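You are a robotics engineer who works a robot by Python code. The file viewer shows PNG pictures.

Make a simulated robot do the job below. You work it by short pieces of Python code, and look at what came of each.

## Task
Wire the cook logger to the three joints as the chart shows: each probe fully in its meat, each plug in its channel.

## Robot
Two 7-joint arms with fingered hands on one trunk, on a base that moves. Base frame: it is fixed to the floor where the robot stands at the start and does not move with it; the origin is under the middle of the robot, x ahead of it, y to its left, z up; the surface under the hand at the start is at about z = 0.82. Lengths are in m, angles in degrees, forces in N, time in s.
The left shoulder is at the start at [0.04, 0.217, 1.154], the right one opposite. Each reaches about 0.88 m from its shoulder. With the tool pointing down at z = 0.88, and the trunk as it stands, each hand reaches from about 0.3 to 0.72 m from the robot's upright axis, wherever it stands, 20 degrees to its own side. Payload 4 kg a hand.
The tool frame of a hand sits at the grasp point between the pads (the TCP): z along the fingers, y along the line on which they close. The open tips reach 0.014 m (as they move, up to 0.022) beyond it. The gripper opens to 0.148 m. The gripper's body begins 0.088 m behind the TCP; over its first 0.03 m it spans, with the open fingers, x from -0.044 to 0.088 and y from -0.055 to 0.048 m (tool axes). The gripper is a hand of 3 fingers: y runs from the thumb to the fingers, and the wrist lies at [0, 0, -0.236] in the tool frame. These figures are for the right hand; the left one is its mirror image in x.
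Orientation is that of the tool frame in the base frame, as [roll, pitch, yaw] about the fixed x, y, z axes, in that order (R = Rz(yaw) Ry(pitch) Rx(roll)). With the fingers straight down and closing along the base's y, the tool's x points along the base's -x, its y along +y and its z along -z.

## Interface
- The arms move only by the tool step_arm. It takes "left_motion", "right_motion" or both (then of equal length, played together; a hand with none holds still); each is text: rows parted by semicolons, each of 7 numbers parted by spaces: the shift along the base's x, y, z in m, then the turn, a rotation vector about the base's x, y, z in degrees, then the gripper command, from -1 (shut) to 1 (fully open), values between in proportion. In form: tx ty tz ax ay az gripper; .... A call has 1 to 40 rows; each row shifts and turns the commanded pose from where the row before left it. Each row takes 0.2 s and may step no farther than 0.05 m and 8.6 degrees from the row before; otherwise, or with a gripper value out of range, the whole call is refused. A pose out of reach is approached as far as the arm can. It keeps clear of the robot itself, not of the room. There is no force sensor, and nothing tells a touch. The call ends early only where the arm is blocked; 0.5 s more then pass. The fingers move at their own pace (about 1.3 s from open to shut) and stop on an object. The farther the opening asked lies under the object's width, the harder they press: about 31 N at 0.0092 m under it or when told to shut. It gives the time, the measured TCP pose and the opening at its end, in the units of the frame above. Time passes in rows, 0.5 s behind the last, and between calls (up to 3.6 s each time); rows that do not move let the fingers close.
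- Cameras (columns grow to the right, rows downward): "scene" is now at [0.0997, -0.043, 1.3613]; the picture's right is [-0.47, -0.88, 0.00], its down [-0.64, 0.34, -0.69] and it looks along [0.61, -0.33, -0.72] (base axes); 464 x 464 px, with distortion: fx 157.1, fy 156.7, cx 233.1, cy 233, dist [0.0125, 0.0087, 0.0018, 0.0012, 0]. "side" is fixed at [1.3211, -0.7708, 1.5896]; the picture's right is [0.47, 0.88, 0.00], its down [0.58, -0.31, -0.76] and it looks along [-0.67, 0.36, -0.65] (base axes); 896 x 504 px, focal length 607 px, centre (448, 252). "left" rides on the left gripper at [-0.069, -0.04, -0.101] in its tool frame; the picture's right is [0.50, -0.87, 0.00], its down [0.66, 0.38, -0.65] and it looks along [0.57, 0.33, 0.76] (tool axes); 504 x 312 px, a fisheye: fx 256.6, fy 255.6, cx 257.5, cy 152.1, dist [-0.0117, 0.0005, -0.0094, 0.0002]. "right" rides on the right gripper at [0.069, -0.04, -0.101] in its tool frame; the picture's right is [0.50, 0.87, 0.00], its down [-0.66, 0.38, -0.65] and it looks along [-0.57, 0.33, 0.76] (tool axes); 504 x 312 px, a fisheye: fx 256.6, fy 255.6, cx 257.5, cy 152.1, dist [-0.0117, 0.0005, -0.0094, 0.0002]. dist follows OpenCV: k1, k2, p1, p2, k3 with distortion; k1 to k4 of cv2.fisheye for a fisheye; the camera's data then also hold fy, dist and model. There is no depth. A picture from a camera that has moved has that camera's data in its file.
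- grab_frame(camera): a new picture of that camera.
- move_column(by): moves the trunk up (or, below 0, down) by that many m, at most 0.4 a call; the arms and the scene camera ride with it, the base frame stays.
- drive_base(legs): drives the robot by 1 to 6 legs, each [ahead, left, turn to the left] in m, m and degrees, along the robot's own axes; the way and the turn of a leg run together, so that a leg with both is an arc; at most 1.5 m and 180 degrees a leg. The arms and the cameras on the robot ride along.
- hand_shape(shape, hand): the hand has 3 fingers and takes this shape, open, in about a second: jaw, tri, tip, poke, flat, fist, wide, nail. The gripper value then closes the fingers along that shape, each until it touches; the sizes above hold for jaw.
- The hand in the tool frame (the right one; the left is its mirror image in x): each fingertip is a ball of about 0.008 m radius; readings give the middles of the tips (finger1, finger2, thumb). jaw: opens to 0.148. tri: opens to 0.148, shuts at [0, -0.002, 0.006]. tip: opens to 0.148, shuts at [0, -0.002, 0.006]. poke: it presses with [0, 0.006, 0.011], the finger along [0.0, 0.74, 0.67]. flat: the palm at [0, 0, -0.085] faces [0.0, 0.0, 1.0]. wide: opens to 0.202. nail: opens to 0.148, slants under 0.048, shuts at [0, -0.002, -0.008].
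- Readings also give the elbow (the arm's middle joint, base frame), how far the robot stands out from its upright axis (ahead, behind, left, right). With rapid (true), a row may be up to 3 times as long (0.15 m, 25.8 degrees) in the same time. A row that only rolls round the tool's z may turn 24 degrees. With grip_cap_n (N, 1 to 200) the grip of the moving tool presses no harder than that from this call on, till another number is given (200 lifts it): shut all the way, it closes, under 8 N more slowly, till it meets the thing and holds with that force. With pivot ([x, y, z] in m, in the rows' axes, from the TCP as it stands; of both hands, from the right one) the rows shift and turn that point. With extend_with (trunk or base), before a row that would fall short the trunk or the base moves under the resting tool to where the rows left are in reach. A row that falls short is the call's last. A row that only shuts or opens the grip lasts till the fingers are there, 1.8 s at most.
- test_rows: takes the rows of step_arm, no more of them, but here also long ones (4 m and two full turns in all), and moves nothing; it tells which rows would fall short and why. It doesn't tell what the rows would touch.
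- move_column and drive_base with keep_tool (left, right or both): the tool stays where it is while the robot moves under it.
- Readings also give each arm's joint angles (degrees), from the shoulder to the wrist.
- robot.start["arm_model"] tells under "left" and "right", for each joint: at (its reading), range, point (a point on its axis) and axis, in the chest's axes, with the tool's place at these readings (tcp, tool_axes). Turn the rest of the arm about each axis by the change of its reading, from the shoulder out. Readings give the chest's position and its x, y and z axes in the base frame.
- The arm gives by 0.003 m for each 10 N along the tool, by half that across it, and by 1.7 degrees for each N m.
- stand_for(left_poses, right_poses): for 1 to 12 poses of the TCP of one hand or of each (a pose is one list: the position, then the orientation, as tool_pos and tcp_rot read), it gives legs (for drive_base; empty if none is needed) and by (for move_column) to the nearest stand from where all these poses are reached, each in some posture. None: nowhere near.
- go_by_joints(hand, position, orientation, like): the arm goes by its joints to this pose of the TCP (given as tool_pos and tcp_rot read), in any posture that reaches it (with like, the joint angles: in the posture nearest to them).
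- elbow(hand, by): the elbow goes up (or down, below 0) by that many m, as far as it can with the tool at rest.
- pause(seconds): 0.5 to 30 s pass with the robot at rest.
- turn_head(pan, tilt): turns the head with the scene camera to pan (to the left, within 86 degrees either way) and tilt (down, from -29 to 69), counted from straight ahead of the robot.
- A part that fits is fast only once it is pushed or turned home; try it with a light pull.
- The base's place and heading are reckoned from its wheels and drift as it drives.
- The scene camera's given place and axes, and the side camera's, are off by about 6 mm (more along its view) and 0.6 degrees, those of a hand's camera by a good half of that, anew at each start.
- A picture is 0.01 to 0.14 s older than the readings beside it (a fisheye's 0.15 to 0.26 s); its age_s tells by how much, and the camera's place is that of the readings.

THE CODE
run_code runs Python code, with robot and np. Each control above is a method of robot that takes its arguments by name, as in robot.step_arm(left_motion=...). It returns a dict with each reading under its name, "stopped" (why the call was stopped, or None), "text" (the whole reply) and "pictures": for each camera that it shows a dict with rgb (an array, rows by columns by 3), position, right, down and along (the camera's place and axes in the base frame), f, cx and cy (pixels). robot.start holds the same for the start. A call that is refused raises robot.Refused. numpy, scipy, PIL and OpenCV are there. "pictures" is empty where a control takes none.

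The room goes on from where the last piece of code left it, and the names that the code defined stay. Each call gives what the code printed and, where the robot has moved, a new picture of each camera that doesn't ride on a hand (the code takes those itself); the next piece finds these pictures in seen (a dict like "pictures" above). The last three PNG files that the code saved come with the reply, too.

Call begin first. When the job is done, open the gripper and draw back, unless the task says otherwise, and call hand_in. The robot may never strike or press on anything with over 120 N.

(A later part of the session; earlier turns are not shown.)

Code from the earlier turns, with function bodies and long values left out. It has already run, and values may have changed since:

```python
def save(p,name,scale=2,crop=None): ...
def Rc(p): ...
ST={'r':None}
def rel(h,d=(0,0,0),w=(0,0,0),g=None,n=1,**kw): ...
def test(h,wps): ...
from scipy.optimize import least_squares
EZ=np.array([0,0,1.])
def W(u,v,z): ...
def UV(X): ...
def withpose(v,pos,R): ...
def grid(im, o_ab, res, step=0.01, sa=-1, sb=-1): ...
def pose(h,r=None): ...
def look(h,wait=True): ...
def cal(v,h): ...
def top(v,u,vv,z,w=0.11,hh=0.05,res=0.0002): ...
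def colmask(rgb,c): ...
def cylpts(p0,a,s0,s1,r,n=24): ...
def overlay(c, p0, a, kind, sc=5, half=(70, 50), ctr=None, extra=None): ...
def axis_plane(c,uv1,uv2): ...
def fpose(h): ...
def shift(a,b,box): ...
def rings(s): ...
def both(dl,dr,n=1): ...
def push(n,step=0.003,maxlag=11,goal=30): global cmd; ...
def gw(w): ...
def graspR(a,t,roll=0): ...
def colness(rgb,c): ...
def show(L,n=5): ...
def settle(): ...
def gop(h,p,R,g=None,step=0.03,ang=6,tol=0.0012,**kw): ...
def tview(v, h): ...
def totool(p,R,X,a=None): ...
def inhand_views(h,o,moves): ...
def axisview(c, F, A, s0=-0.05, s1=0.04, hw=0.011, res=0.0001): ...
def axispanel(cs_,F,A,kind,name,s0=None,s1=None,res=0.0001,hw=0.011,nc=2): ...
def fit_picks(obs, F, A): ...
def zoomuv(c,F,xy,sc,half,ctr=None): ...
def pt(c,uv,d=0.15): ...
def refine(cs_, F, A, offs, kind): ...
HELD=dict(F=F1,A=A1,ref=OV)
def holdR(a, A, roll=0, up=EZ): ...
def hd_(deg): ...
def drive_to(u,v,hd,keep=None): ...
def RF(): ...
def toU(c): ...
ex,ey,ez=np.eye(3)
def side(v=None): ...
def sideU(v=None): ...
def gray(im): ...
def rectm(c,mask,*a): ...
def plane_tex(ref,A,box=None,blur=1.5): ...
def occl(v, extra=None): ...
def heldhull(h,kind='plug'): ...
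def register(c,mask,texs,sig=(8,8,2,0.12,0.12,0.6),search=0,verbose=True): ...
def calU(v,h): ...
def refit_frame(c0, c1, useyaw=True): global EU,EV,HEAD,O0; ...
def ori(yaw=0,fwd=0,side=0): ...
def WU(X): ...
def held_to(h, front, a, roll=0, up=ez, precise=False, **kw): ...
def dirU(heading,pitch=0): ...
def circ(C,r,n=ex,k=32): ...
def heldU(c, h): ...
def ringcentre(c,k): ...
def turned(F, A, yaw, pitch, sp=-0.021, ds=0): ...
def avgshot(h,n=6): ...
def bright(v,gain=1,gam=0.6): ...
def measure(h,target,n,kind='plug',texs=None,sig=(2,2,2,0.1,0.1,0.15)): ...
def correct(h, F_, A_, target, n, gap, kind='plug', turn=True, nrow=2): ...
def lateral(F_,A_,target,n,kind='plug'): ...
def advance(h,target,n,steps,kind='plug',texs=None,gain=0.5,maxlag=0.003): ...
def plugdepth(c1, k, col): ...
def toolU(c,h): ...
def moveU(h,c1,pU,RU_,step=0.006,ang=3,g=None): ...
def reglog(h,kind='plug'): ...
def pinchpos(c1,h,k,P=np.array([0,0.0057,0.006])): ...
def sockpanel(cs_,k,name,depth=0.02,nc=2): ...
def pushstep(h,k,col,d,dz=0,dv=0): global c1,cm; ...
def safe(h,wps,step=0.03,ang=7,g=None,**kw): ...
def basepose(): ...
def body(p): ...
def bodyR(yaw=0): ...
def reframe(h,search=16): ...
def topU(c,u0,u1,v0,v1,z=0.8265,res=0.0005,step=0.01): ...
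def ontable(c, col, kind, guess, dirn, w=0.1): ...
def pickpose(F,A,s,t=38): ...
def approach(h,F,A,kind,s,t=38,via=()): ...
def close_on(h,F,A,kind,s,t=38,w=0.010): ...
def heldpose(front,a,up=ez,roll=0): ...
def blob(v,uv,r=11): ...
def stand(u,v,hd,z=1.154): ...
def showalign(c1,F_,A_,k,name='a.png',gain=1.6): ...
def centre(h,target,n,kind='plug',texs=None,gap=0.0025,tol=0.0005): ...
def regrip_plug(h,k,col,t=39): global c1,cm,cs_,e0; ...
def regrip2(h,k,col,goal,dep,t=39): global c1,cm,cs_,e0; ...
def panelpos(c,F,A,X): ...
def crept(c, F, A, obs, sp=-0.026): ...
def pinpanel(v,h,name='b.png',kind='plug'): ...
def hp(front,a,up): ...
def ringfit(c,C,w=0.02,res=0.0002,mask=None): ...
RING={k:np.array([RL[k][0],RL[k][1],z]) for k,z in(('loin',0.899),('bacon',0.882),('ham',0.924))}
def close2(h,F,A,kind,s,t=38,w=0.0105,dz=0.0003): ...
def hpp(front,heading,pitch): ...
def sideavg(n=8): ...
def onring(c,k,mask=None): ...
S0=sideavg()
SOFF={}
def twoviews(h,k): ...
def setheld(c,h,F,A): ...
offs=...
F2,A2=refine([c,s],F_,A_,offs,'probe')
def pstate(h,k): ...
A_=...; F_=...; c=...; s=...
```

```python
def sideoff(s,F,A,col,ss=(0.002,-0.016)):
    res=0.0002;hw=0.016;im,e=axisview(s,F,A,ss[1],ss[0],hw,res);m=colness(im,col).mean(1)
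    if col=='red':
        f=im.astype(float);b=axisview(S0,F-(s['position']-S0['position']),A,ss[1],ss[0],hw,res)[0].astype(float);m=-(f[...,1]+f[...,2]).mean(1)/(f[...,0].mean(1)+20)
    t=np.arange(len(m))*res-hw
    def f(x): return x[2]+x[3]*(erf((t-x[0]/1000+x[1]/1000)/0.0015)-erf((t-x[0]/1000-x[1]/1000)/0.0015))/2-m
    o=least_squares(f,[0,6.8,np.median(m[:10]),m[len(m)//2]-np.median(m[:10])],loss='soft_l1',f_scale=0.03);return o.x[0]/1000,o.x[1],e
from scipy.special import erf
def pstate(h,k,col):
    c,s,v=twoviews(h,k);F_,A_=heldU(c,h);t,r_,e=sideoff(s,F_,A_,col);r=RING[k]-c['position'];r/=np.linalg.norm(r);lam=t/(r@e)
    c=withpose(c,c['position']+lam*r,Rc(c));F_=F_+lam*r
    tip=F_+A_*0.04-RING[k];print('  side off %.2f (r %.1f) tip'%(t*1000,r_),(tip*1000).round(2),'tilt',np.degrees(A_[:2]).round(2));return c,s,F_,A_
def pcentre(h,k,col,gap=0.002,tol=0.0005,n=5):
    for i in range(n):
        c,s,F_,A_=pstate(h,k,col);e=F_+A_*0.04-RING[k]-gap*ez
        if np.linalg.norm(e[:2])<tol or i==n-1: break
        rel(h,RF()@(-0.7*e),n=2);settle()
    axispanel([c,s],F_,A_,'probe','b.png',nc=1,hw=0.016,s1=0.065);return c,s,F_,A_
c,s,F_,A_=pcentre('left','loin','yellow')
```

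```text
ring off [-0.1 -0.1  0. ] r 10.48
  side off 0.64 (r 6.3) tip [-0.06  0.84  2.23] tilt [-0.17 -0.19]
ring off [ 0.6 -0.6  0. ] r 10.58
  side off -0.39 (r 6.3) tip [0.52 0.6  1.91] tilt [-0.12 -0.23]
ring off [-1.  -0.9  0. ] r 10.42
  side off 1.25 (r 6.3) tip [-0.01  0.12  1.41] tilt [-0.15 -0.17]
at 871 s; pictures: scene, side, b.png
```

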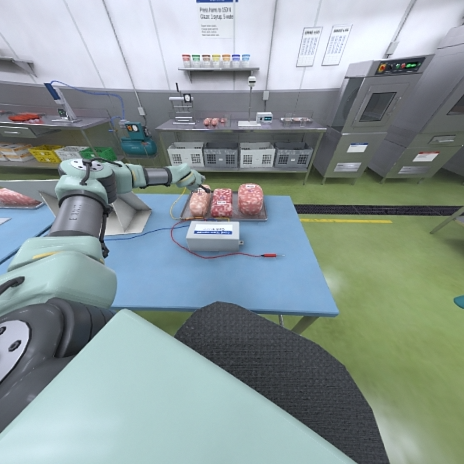

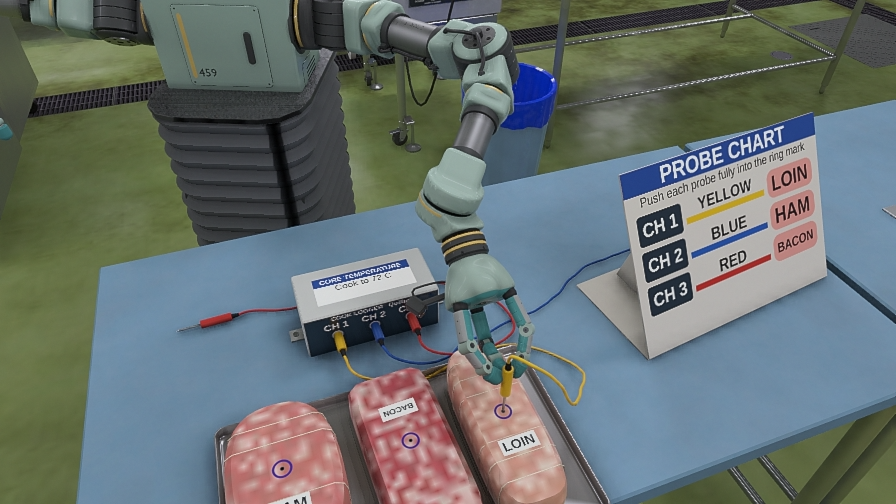

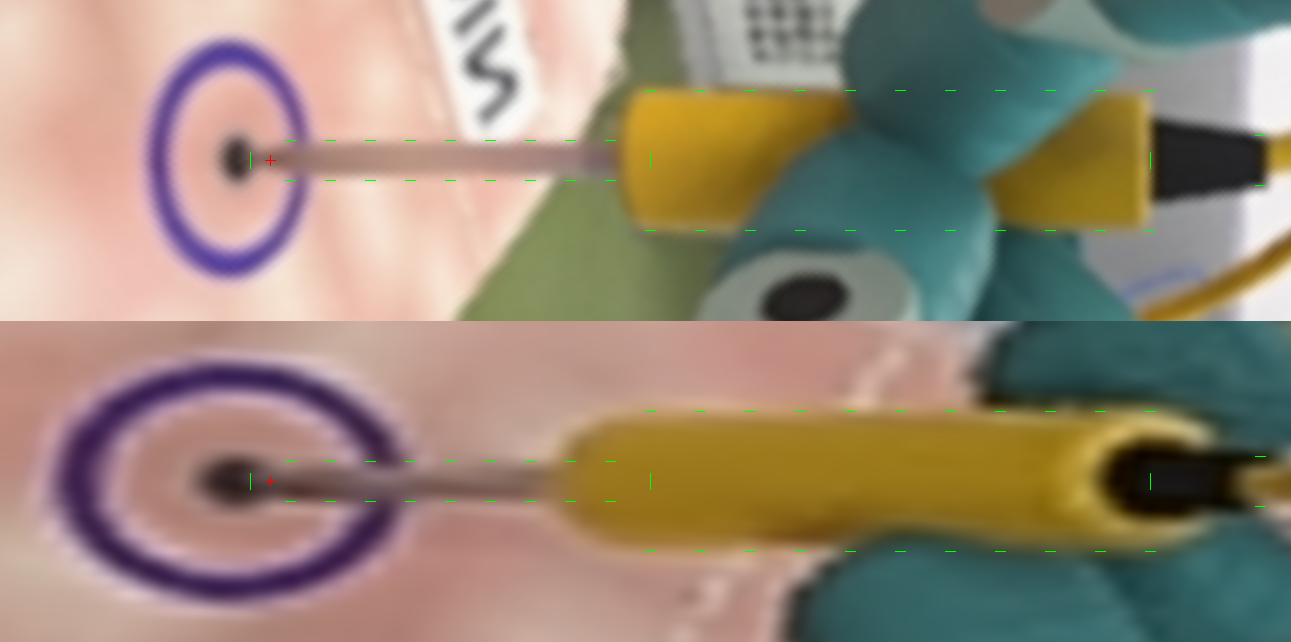

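```python
def rearpos(v,h,col):
    # where the handle ends along the held axis (mm; -50 if it has not slipped)
    t=tview(v,h);im,e=axisview(t,HELD['F'],HELD['A'],-0.066,-0.040,0.002,0.0001);m=im.max(-1).mean(0).astype(float);cm_=colness(im,col).mean(0)
    s=-0.040-np.arange(len(m))*0.0001;dark=(m<62)&(cm_<0.25);i=np.nonzero(dark)[0]
    return None if len(i)<10 else round(s[i.min()]*1000,1)
def pdown(h,k,col,steps,gain=0.5):
    out=[];c,s,F_,A_=pstate(h,k,col)
    for st in steps:
        e=F_+A_*0.02-RING[k];z0=F_[2]
        rel(h,RF()@np.array([-gain*e[0],-gain*e[1],-st]),n=max(2,int(st/0.0015)));settle()
        c,s,F_,A_=pstate(h,k,col);rp=rearpos(c,h,col);out.append((c,s,F_,A_))
        print('asked %.1f moved %.1f rear %s'%(st*1000,(z0-F_[2])*1000,rp),ST['r'][h+'_fingertips'])
        if st-(z0-F_[2])>0.0025 or (rp is not None and rp<-52.5): break
    axispanel([c,s],F_,A_,'probe','b.png',nc=1,hw=0.016,s1=0.045,s0=-0.07);return out
out=pdown('left','loin','yellow',[0.005,0.005,0.005])
```

```text
ring off [-1.  -0.9  0. ] r 10.42
  side off 1.25 (r 6.3) tip [-0.01  0.12  1.41] tilt [-0.15 -0.17]
ring off [-0.8 -1.1  0. ] r 10.44
  side off 1.06 (r 6.3) tip [-0.21 -0.16 -3.41] tilt [-0.1  -0.23]
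asked 5.0 moved 4.8 rear -50.8 [[-0.0097, 0.0015, 0.003], [0.0113, 0.0009, 0.0026], [0.0004, -0.0044, -0.0003]]
ring off [-0.  -0.1  0. ] r 10.54
  side off 0.06 (r 6.3) tip [ 0.54 -0.33 -8.32] tilt [-0.08 -0.13]
asked 5.0 moved 4.9 rear -50.9 [[-0.0097, 0.0015, 0.003], [0.0113, 0.0009, 0.0026], [0.0004, -0.0044, -0.0003]]
ring off [-0.6 -0.9  0. ] r 10.51
  side off 0.37 (r 6.3) tip [  0.28   0.17 -13.45] tilt [-0.09 -0.16]
asked 5.0 moved 5.1 rear -50.9 [[-0.0097, 0.0015, 0.003], [0.0113, 0.0009, 0.0026], [0.0004, -0.0044, -0.0003]]
at 875 s; pictures: scene, side, b.png
```

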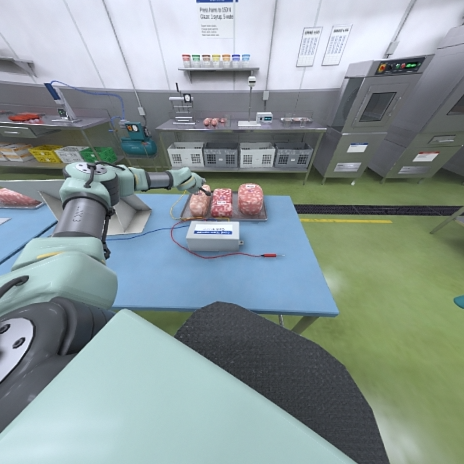

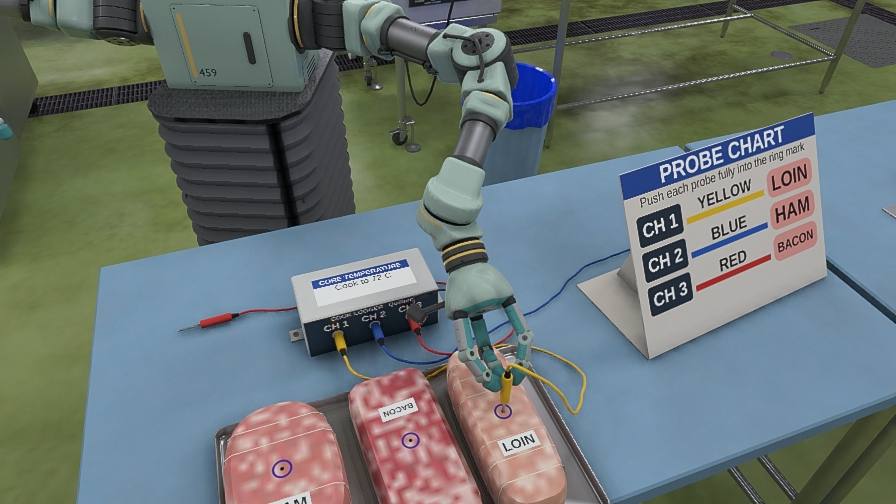

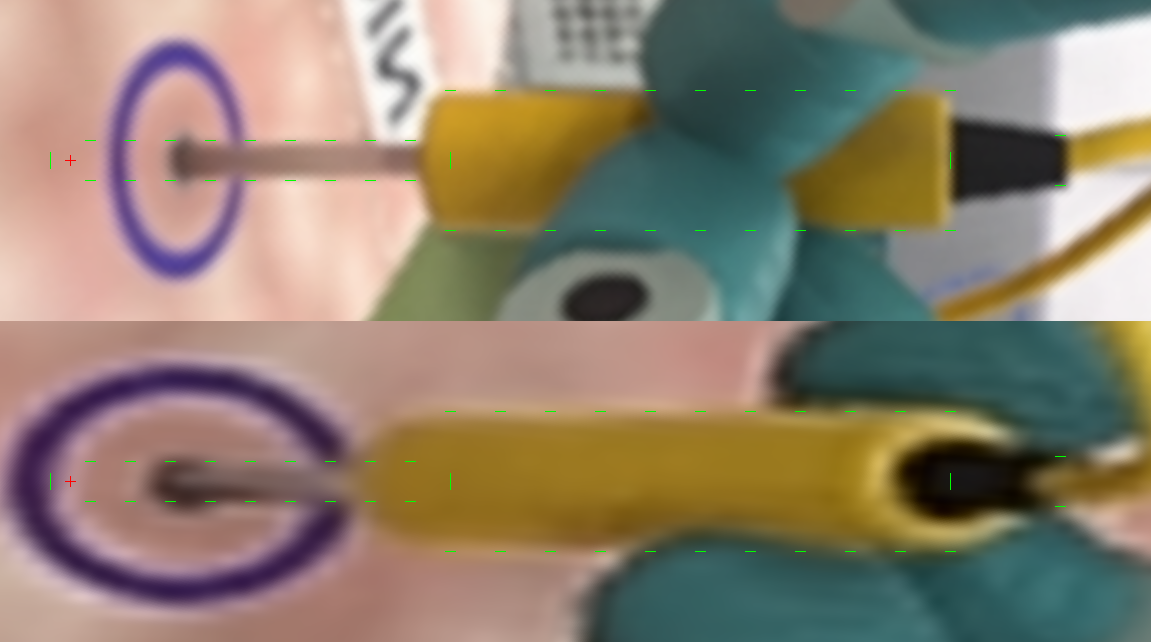

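```python
out=pdown('left','loin','yellow',[0.005,0.004,0.004,0.003,0.003])
save(out[-1][0],'a.png',2)
```

```text
ring off [-0.6 -0.9  0. ] r 10.51
  side off 0.37 (r 6.3) tip [  0.27   0.16 -13.45] tilt [-0.09 -0.16]
ring off [-0.3 -0.5  0. ] r 10.57
  side off -0.53 (r 6.4) tip [ -1.1    0.16 -18.78] tilt [-0.1 -0.2]
asked 5.0 moved 5.3 rear -50.9 [[-0.0097, 0.0015, 0.003], [0.0113, 0.0009, 0.0026], [0.0004, -0.0044, -0.0003]]
ring off [-0.3  0.   0. ] r 10.53
  side off -0.25 (r 6.5) tip [ -0.27  -0.18 -21.67] tilt [-0.04 -0.18]
asked 4.0 moved 2.9 rear -51.0 [[-0.0097, 0.0015, 0.003], [0.0113, 0.0009, 0.0026], [0.0004, -0.0044, -0.0003]]
ring off [0.1 0.3 0. ] r 10.55
  side off -0.43 (r 6.5) tip [  0.4   -0.04 -24.04] tilt [ 0.01 -0.19]
asked 4.0 moved 2.4 rear -51.7 [[-0.0101, 0.0039, 0.0029], [0.0107, 0.002, 0.0023], [0.0008, -0.0046, 0.0004]]
ring off [-1.5 -0.2  0. ] r 10.39
  side off 1.22 (r 6.2) tip [  0.14   0.1  -27.21] tilt [ 0.   -0.11]
asked 3.0 moved 3.2 rear -52.6 [[-0.0101, 0.0039, 0.0029], [0.0107, 0.002, 0.0023], [0.0008, -0.0046, 0.0004]]
at 881 s; pictures: scene, side, b.png, a.png
```

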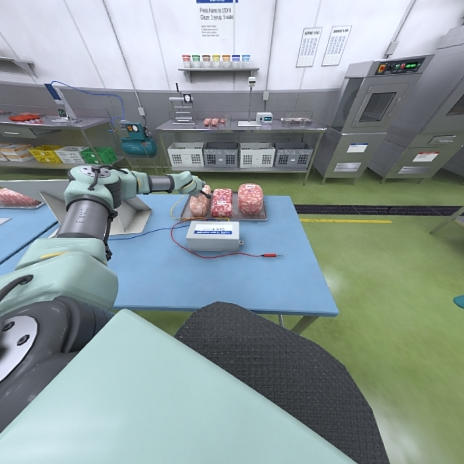

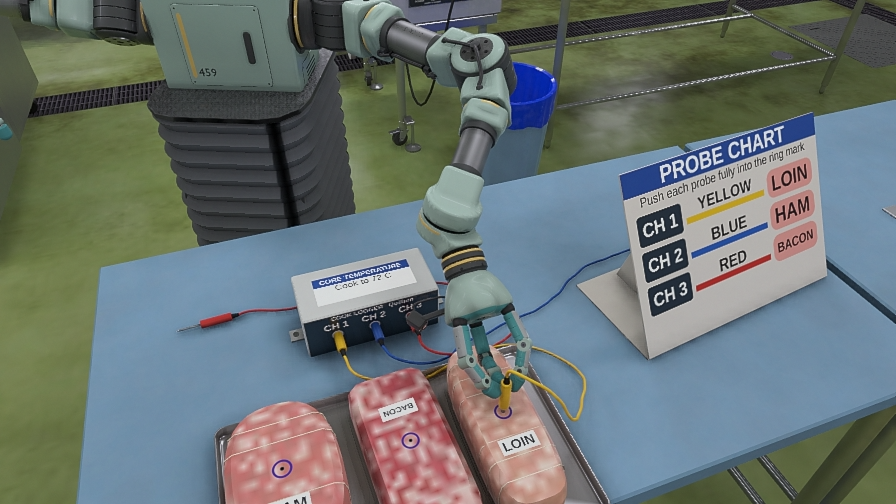

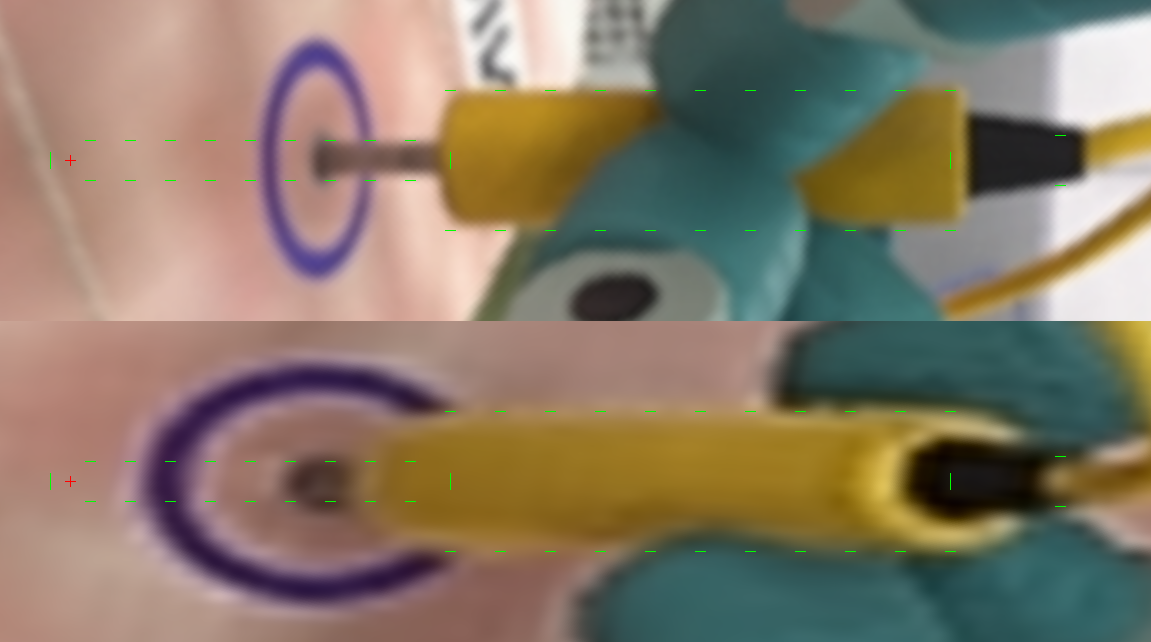

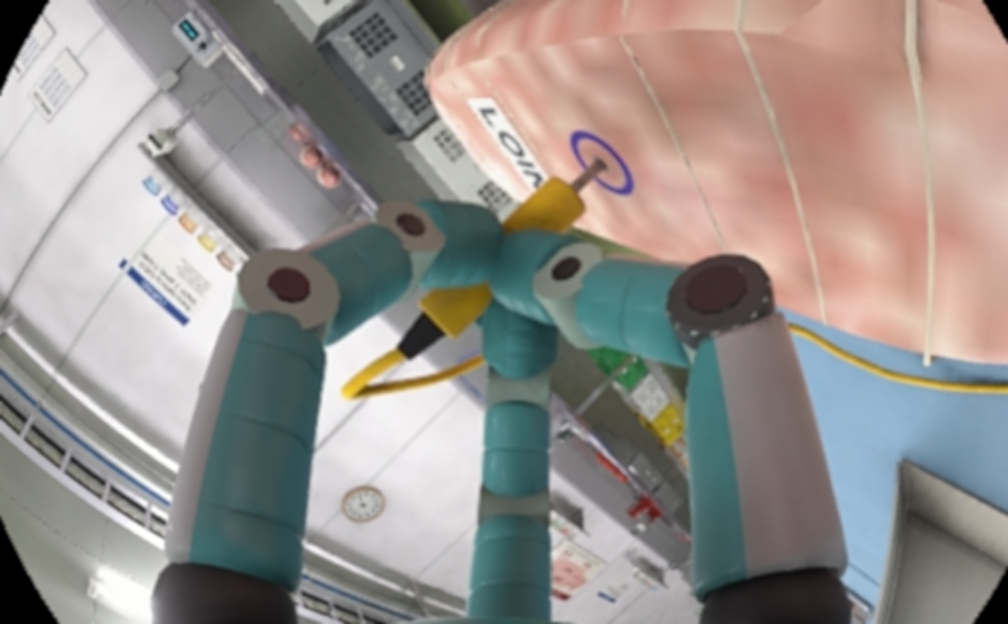

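```python
out=pdown('left','loin','yellow',[0.003])
out=pdown('left','loin','yellow',[0.003])
```

```text
ring off [-1.5 -0.2  0. ] r 10.39
  side off 1.23 (r 6.2) tip [  0.14   0.1  -27.21] tilt [ 0.   -0.11]
ring off [-0.2 -0.4  0. ] r 10.47
  side off 0.16 (r 6.3) tip [ -0.01  -0.1  -30.84] tilt [ 0.04 -0.1 ]
asked 3.0 moved 3.6 rear -52.6 [[-0.0101, 0.0039, 0.0029], [0.0107, 0.002, 0.0023], [0.0008, -0.0046, 0.0004]]
ring off [-0.2 -0.4  0. ] r 10.47
  side off 0.15 (r 6.3) tip [  0.    -0.1  -30.85] tilt [ 0.04 -0.1 ]
ring off [ 0.4 -0.7  0. ] r 10.48
  side off -0.04 (r 6.3) tip [  0.38  -0.38 -33.11] tilt [ 0.07 -0.14]
asked 3.0 moved 2.3 rear -52.7 [[-0.0101, 0.0039, 0.0029], [0.0107, 0.002, 0.0023], [0.0008, -0.0046, 0.0004]]
at 883 s; pictures: scene, side, b.png
```

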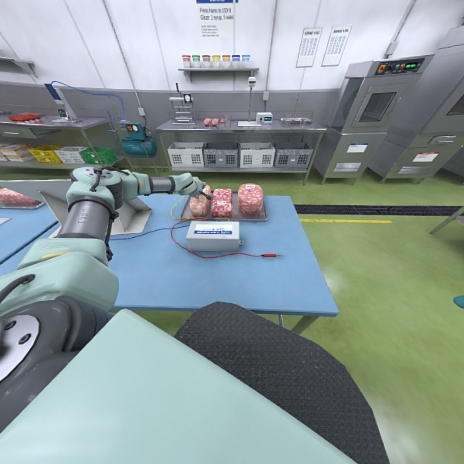

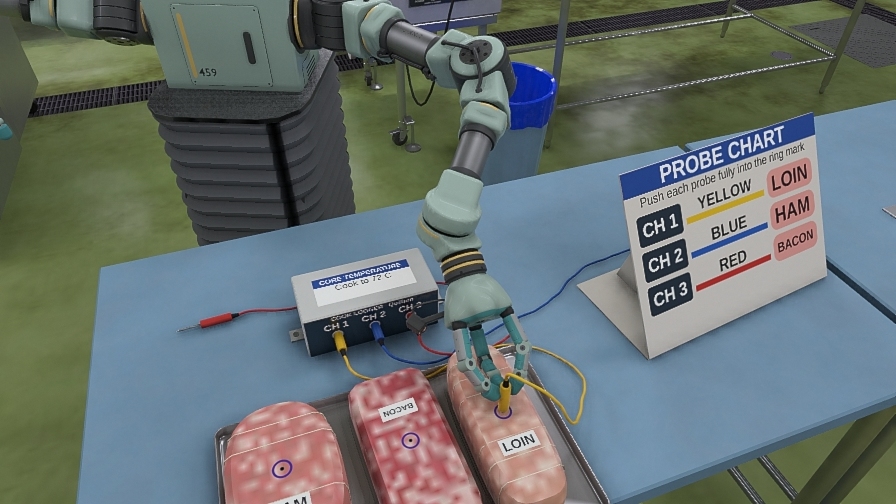

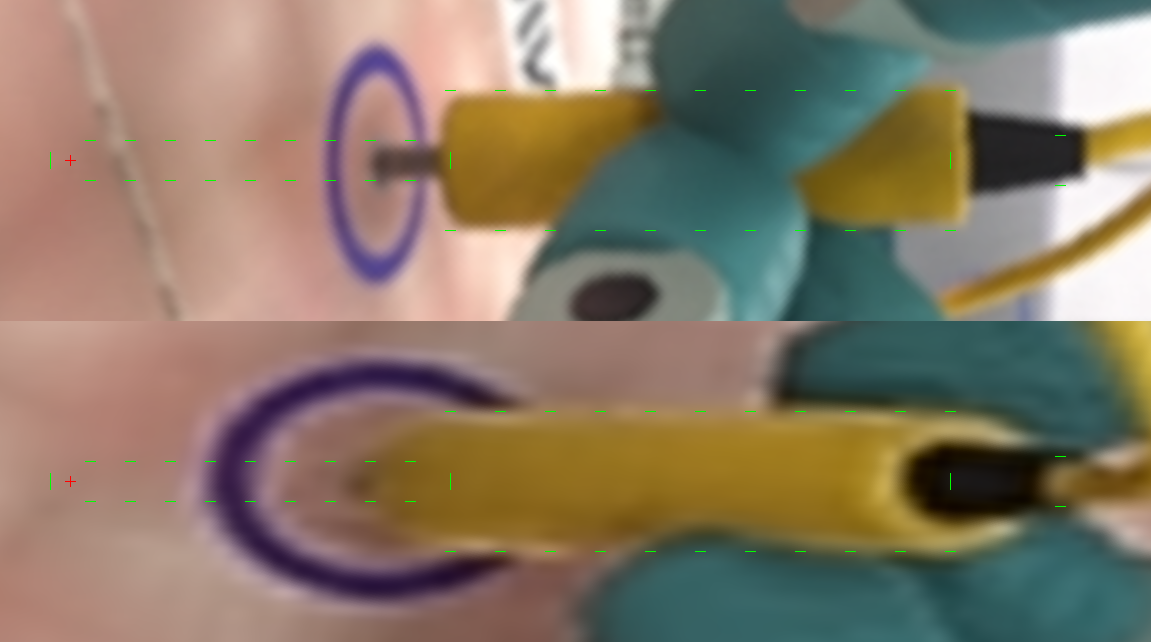

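```python
def pdown(h,k,col,steps,gain=0.5,maxslip=-54.5):
    out=[];c,s,F_,A_=pstate(h,k,col)
    for st in steps:
        e=F_+A_*0.02-RING[k];z0=F_[2]
        rel(h,RF()@np.array([-gain*e[0],-gain*e[1],-st]),n=max(2,int(st/0.0015)));settle()
        c,s,F_,A_=pstate(h,k,col);rp=rearpos(c,h,col);out.append((c,s,F_,A_))
        print('asked %.1f moved %.1f rear %s'%(st*1000,(z0-F_[2])*1000,rp),ST['r'][h+'_fingertips'])
        if st-(z0-F_[2])>0.0025 or (rp is not None and rp<maxslip): break
    axispanel([c,s],F_,A_,'probe','b.png',nc=1,hw=0.016,s1=0.045,s0=-0.07);return out
out=pdown('left','loin','yellow',[0.003,0.003,0.0025])
save(out[-1][0],'a.png',2);save(out[-1][1],'c.png',6,(440,320,570,450))
```

```text
ring off [ 0.4 -0.7  0. ] r 10.48
  side off -0.03 (r 6.4) tip [  0.38  -0.38 -33.1 ] tilt [ 0.07 -0.14]
ring off [-0.1 -0.2  0. ] r 10.44
  side off 0.11 (r 6.4) tip [ -0.53   0.16 -36.08] tilt [ 0.04 -0.06]
asked 3.0 moved 3.0 rear -52.6 [[-0.0101, 0.0039, 0.0029], [0.0107, 0.002, 0.0023], [0.0008, -0.0046, 0.0004]]
ring off [ 0.7 -0.7  0. ] r 10.55
  side off -1.32 (r 6.5) tip [ -0.41  -0.07 -39.71] tilt [ 0.1  -0.04]
asked 3.0 moved 3.6 rear -52.6 [[-0.0101, 0.0039, 0.0029], [0.0107, 0.002, 0.0023], [0.0008, -0.0046, 0.0004]]
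ring off [-1.7 -0.9  0. ] r 10.36
  side off 1.45 (r 6.3) tip [ -0.1   -0.13 -41.46] tilt [ 0.07 -0.09]
asked 2.5 moved 1.8 rear -52.7 [[-0.0101, 0.0039, 0.0029], [0.0107, 0.002, 0.0023], [0.0008, -0.0046, 0.0004]]
at 888 s; pictures: scene, side, b.png, a.png, c.png
```

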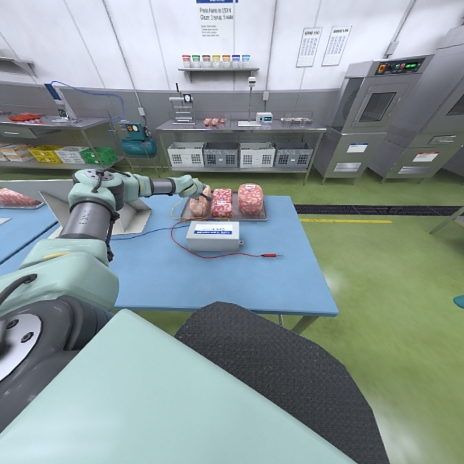

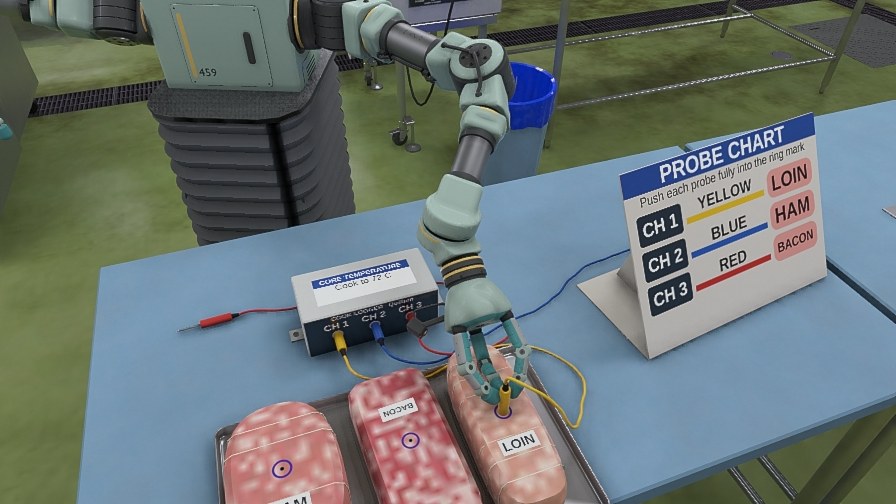

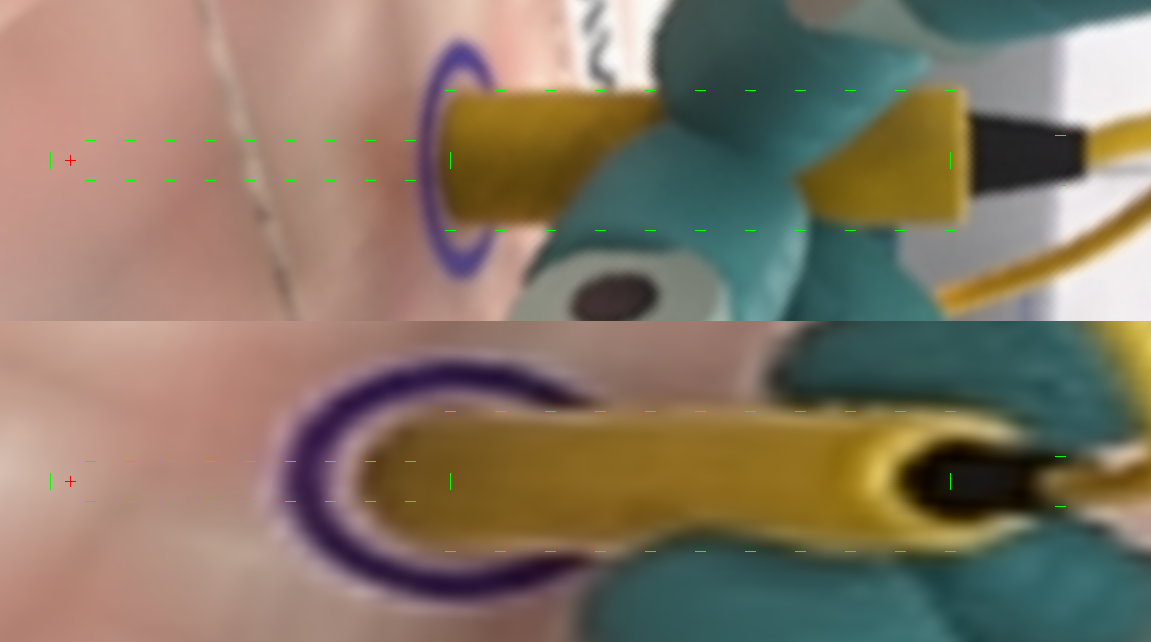

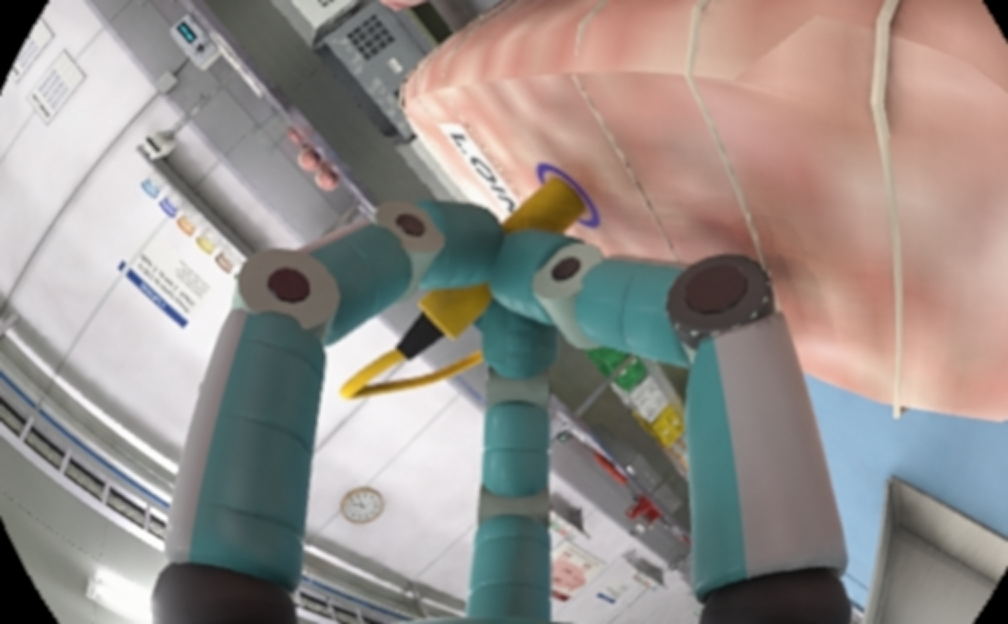

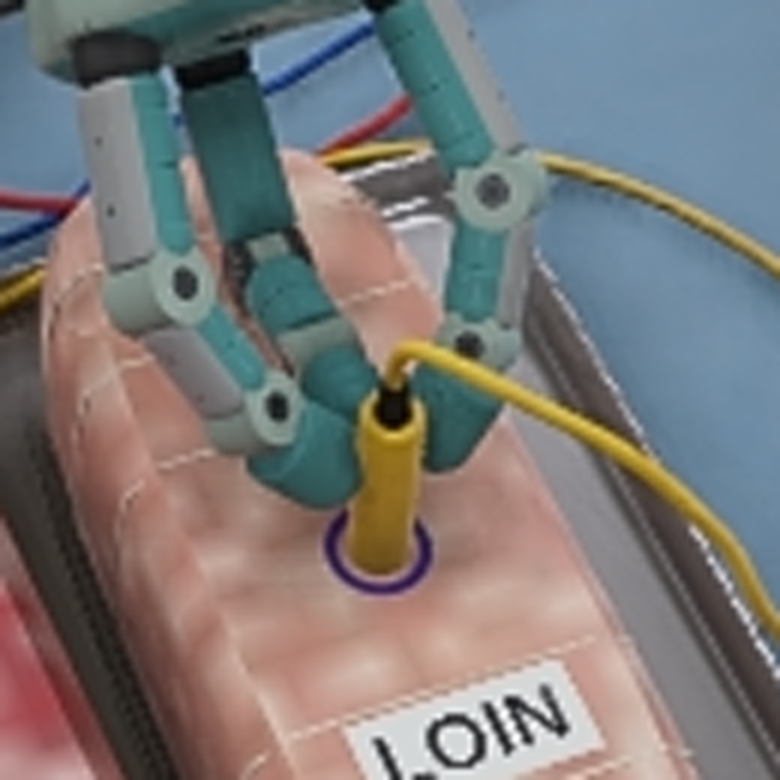

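```python
out=pdown('left','loin','yellow',[0.002],gain=0)
out=pdown('left','loin','yellow',[0.0015],gain=0)
```

```text
ring off [-1.7 -0.9  0. ] r 10.36
  side off 1.46 (r 6.3) tip [ -0.11  -0.14 -41.46] tilt [ 0.07 -0.09]
ring off [-1.7 -0.9  0. ] r 10.35
  side off 1.44 (r 6.4) tip [ -0.13  -0.23 -41.66] tilt [ 0.16 -0.16]
asked 2.0 moved 0.2 rear -52.9 [[-0.0101, 0.0039, 0.0029], [0.0107, 0.002, 0.0023], [0.0008, -0.0046, 0.0004]]
ring off [-1.7 -0.9  0. ] r 10.35
  side off 1.43 (r 6.4) tip [ -0.14  -0.23 -41.66] tilt [ 0.16 -0.16]
ring off [-0.8 -1.9  0. ] r 10.33
  side off 1.36 (r 6.4) tip [  0.24  -0.15 -42.11] tilt [ 0.32 -0.16]
asked 1.5 moved 0.4 rear -53.2 [[-0.0101, 0.0039, 0.0029], [0.0109, 0.0039, 0.0028], [0.0008, -0.0046, 0.0004]]
at 890 s; pictures: scene, side, b.png
```

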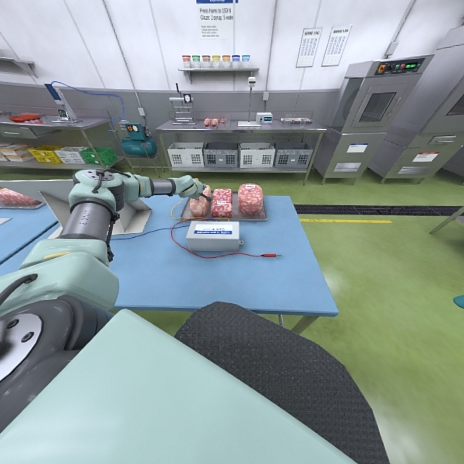

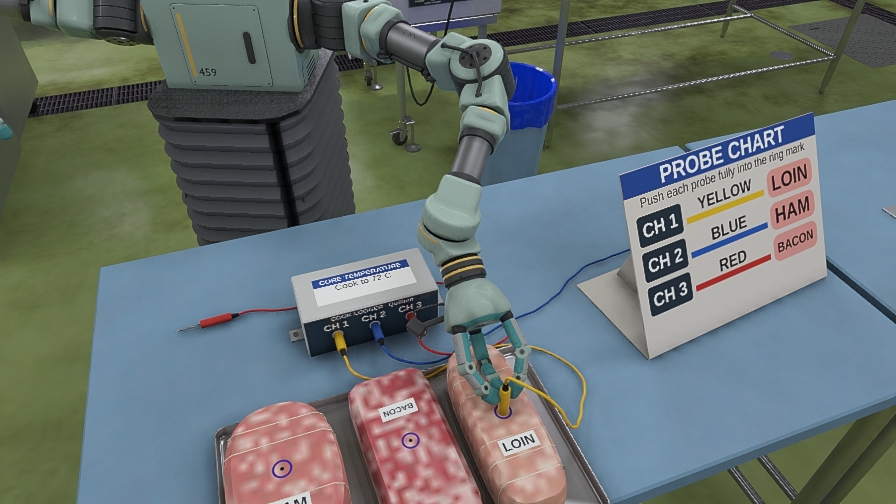

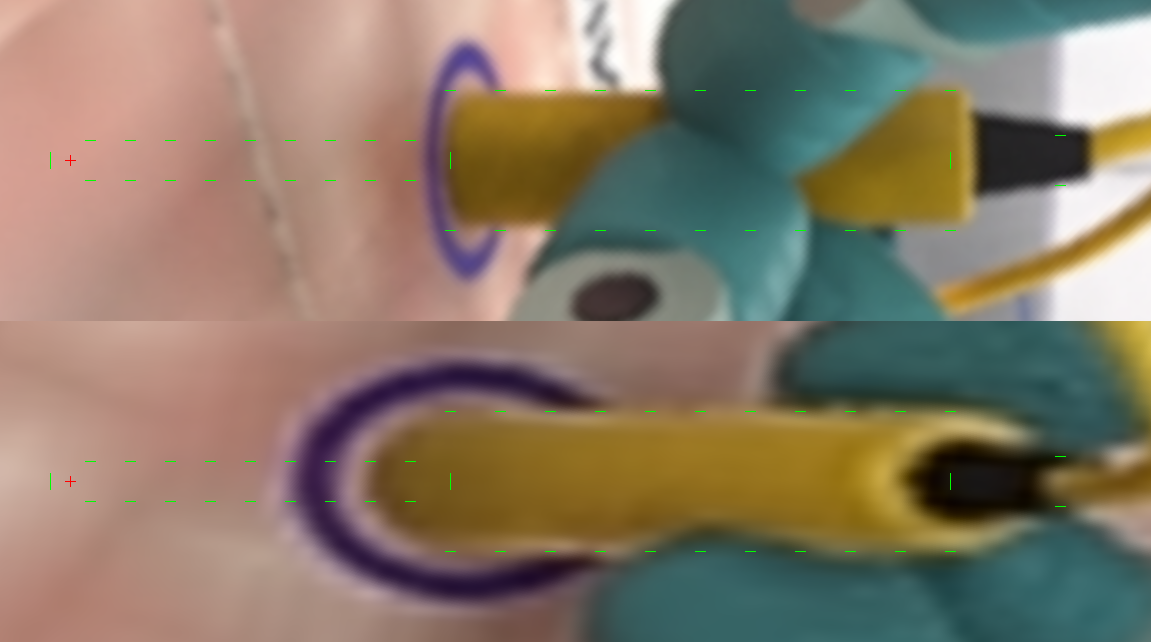

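```python
def prelease(h):
    rel(h,(0,0,0.0045),n=2);rel(h,g=gw(0.019));settle();rel(h,RF()@np.array([-0.002,0,0.007]),n=3);rel(h,g=gw(0.027));settle()
    rel(h,RF()@np.array([-0.035,0,0.018]),n=6);settle()
def pcheck(h,k):
    c,s,v=twoviews(h,k);axispanel([c,s],RING[k],-ez,'probe','b.png',nc=1,hw=0.016,s1=0.02,s0=-0.07);return c,s
prelease('left');HELD['hand']=None
c,s=pcheck('left','loin');save(c,'a.png',2);print(rings(side()))
```

```text
ring off [2.2 0.5 0. ] r 10.58
{'loin': array([608.5875, 548.9137]), 'bacon': array([589.7918, 426.4183]), 'ham': array([600.696 , 266.6707])}
at 897 s; pictures: scene, side, b.png, a.png
```

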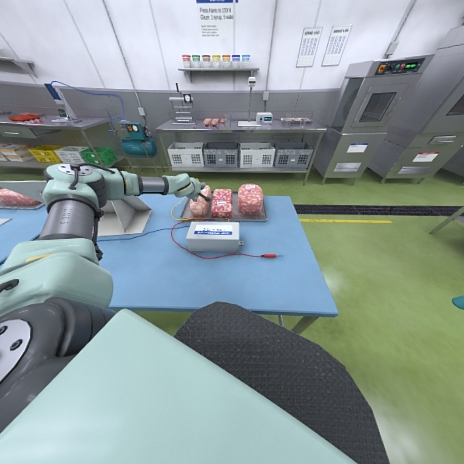

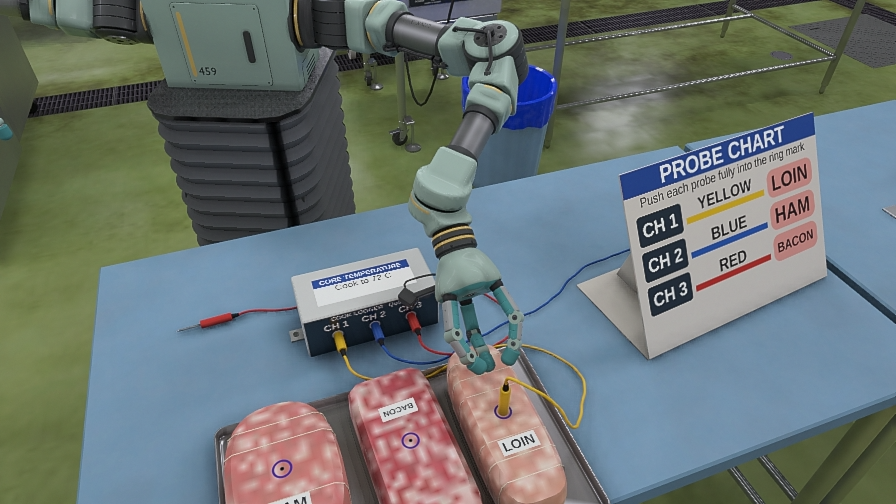

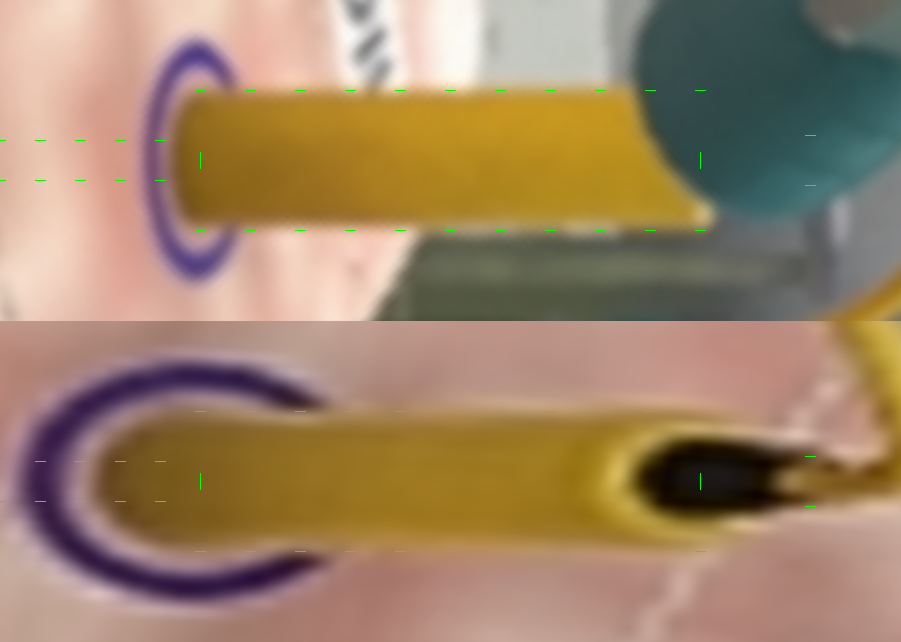

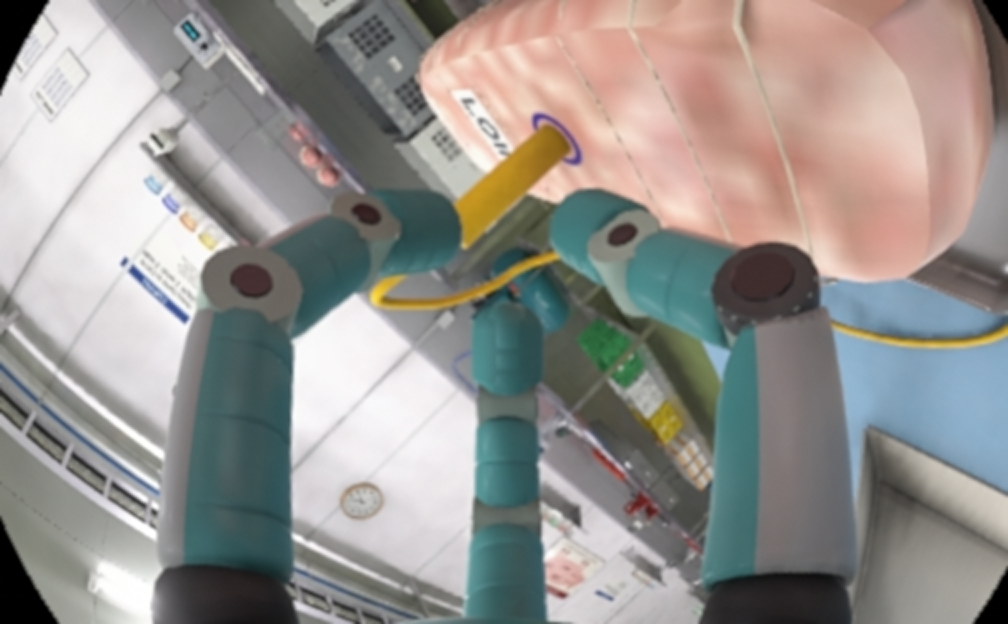

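```python
rel('left',RF()@np.array([-0.04,-0.01,0.04]),n=3)
wps=[(W(0.44,0.48,1.05),ori(-50,30)),(W(0.36,0.38,1.05),ori(-10,10)),(W(0.29,0.22,1.0),ori(0)),(W(0.275,0.16,0.94),ori(0))]
print(safe('left',wps,step=0.035,ang=8));rel('left',g=1)
v=look('left');c=calU(v,'left');save(v,'a.png',2)
F,A=ontable(c,'red','probe',(0.23,0.187),-ey,w=0.11)
axispanel([c],F,A,'probe','b.png',nc=1,hw=0.024)
tg,Rg=pickpose(F,A,0.034);print(test('left',[(tg+0.06*EZ,Rg),(tg,Rg)]))
```

```text
left [0.277 0.161 0.938] [98.5, 12.6, -101.1, 69.4, -110.5, 101.5, -43.3]
True
red probe centre [233.2 191.7 827. ] heading -87.2 len 56.2 wid 16.2
every row is in reach
left fingertips at the last pose, as now bent (base frame): [[0.618, -0.755, 0.81], [0.477, -0.746, 0.809], [0.541, -0.848, 0.885]]
at 908 s; pictures: scene, side, a.png, b.png
```

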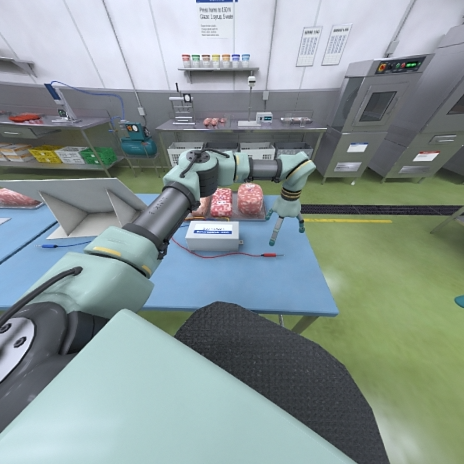

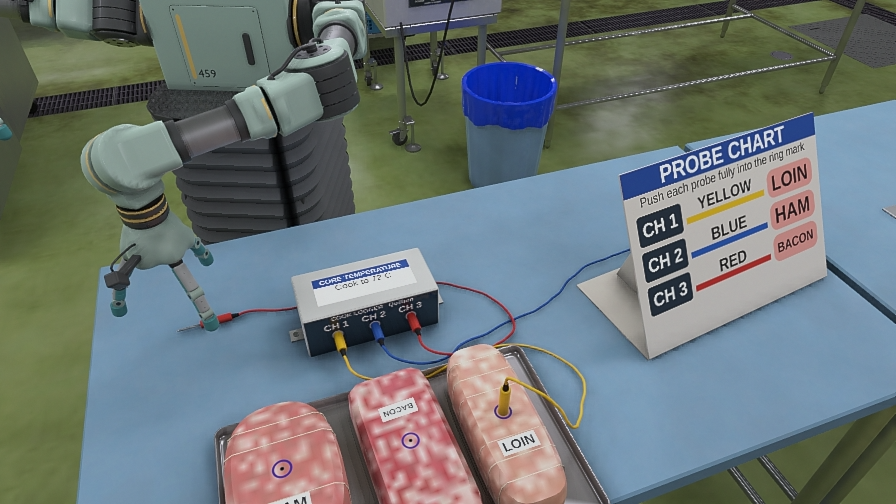

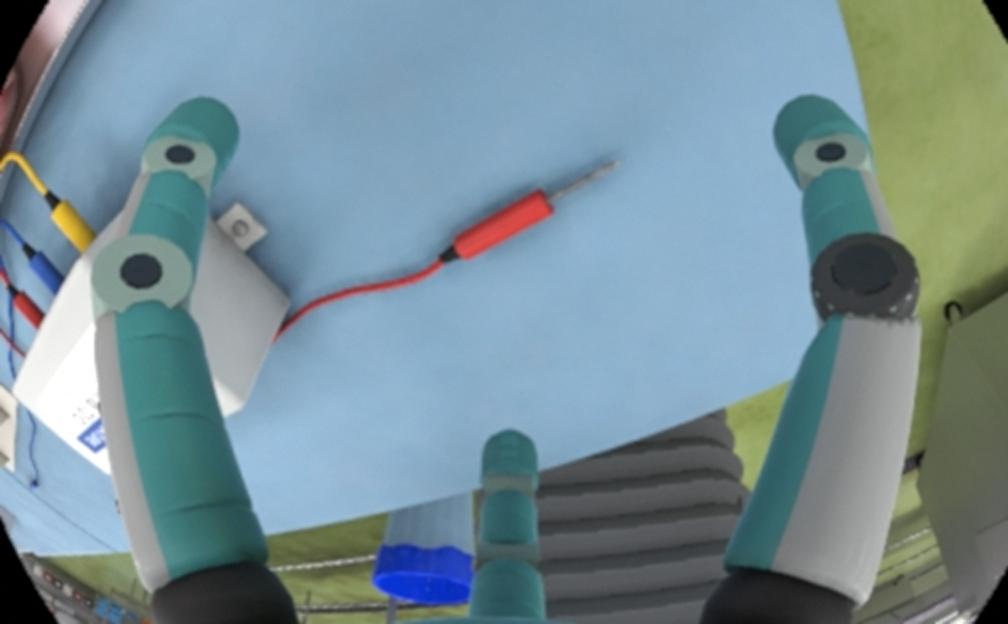

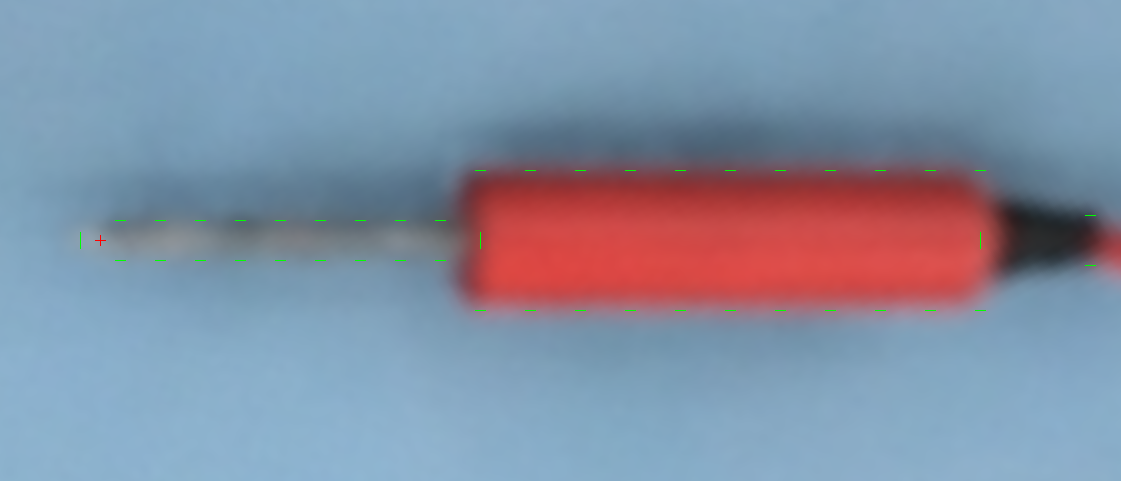

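```python
rel('left',g=gw(0.026));c=approach('left',F,A,'probe',0.035)
print(UV(ST['r']['left_elbow']));save(sideU(),'a.png',3,(150,100,500,380))
```

```text
left uvz [231.9 198.9 854.4] err [-0.9 -0.1  0.7] ang 0.44 w 0.0255 j [69.6, 42.0, -81.4, 106.6, -121.5, 59.4, -17.2]
[0.1741 0.6235 1.0551]
at 916 s; pictures: scene, side, b.png, a.png
```

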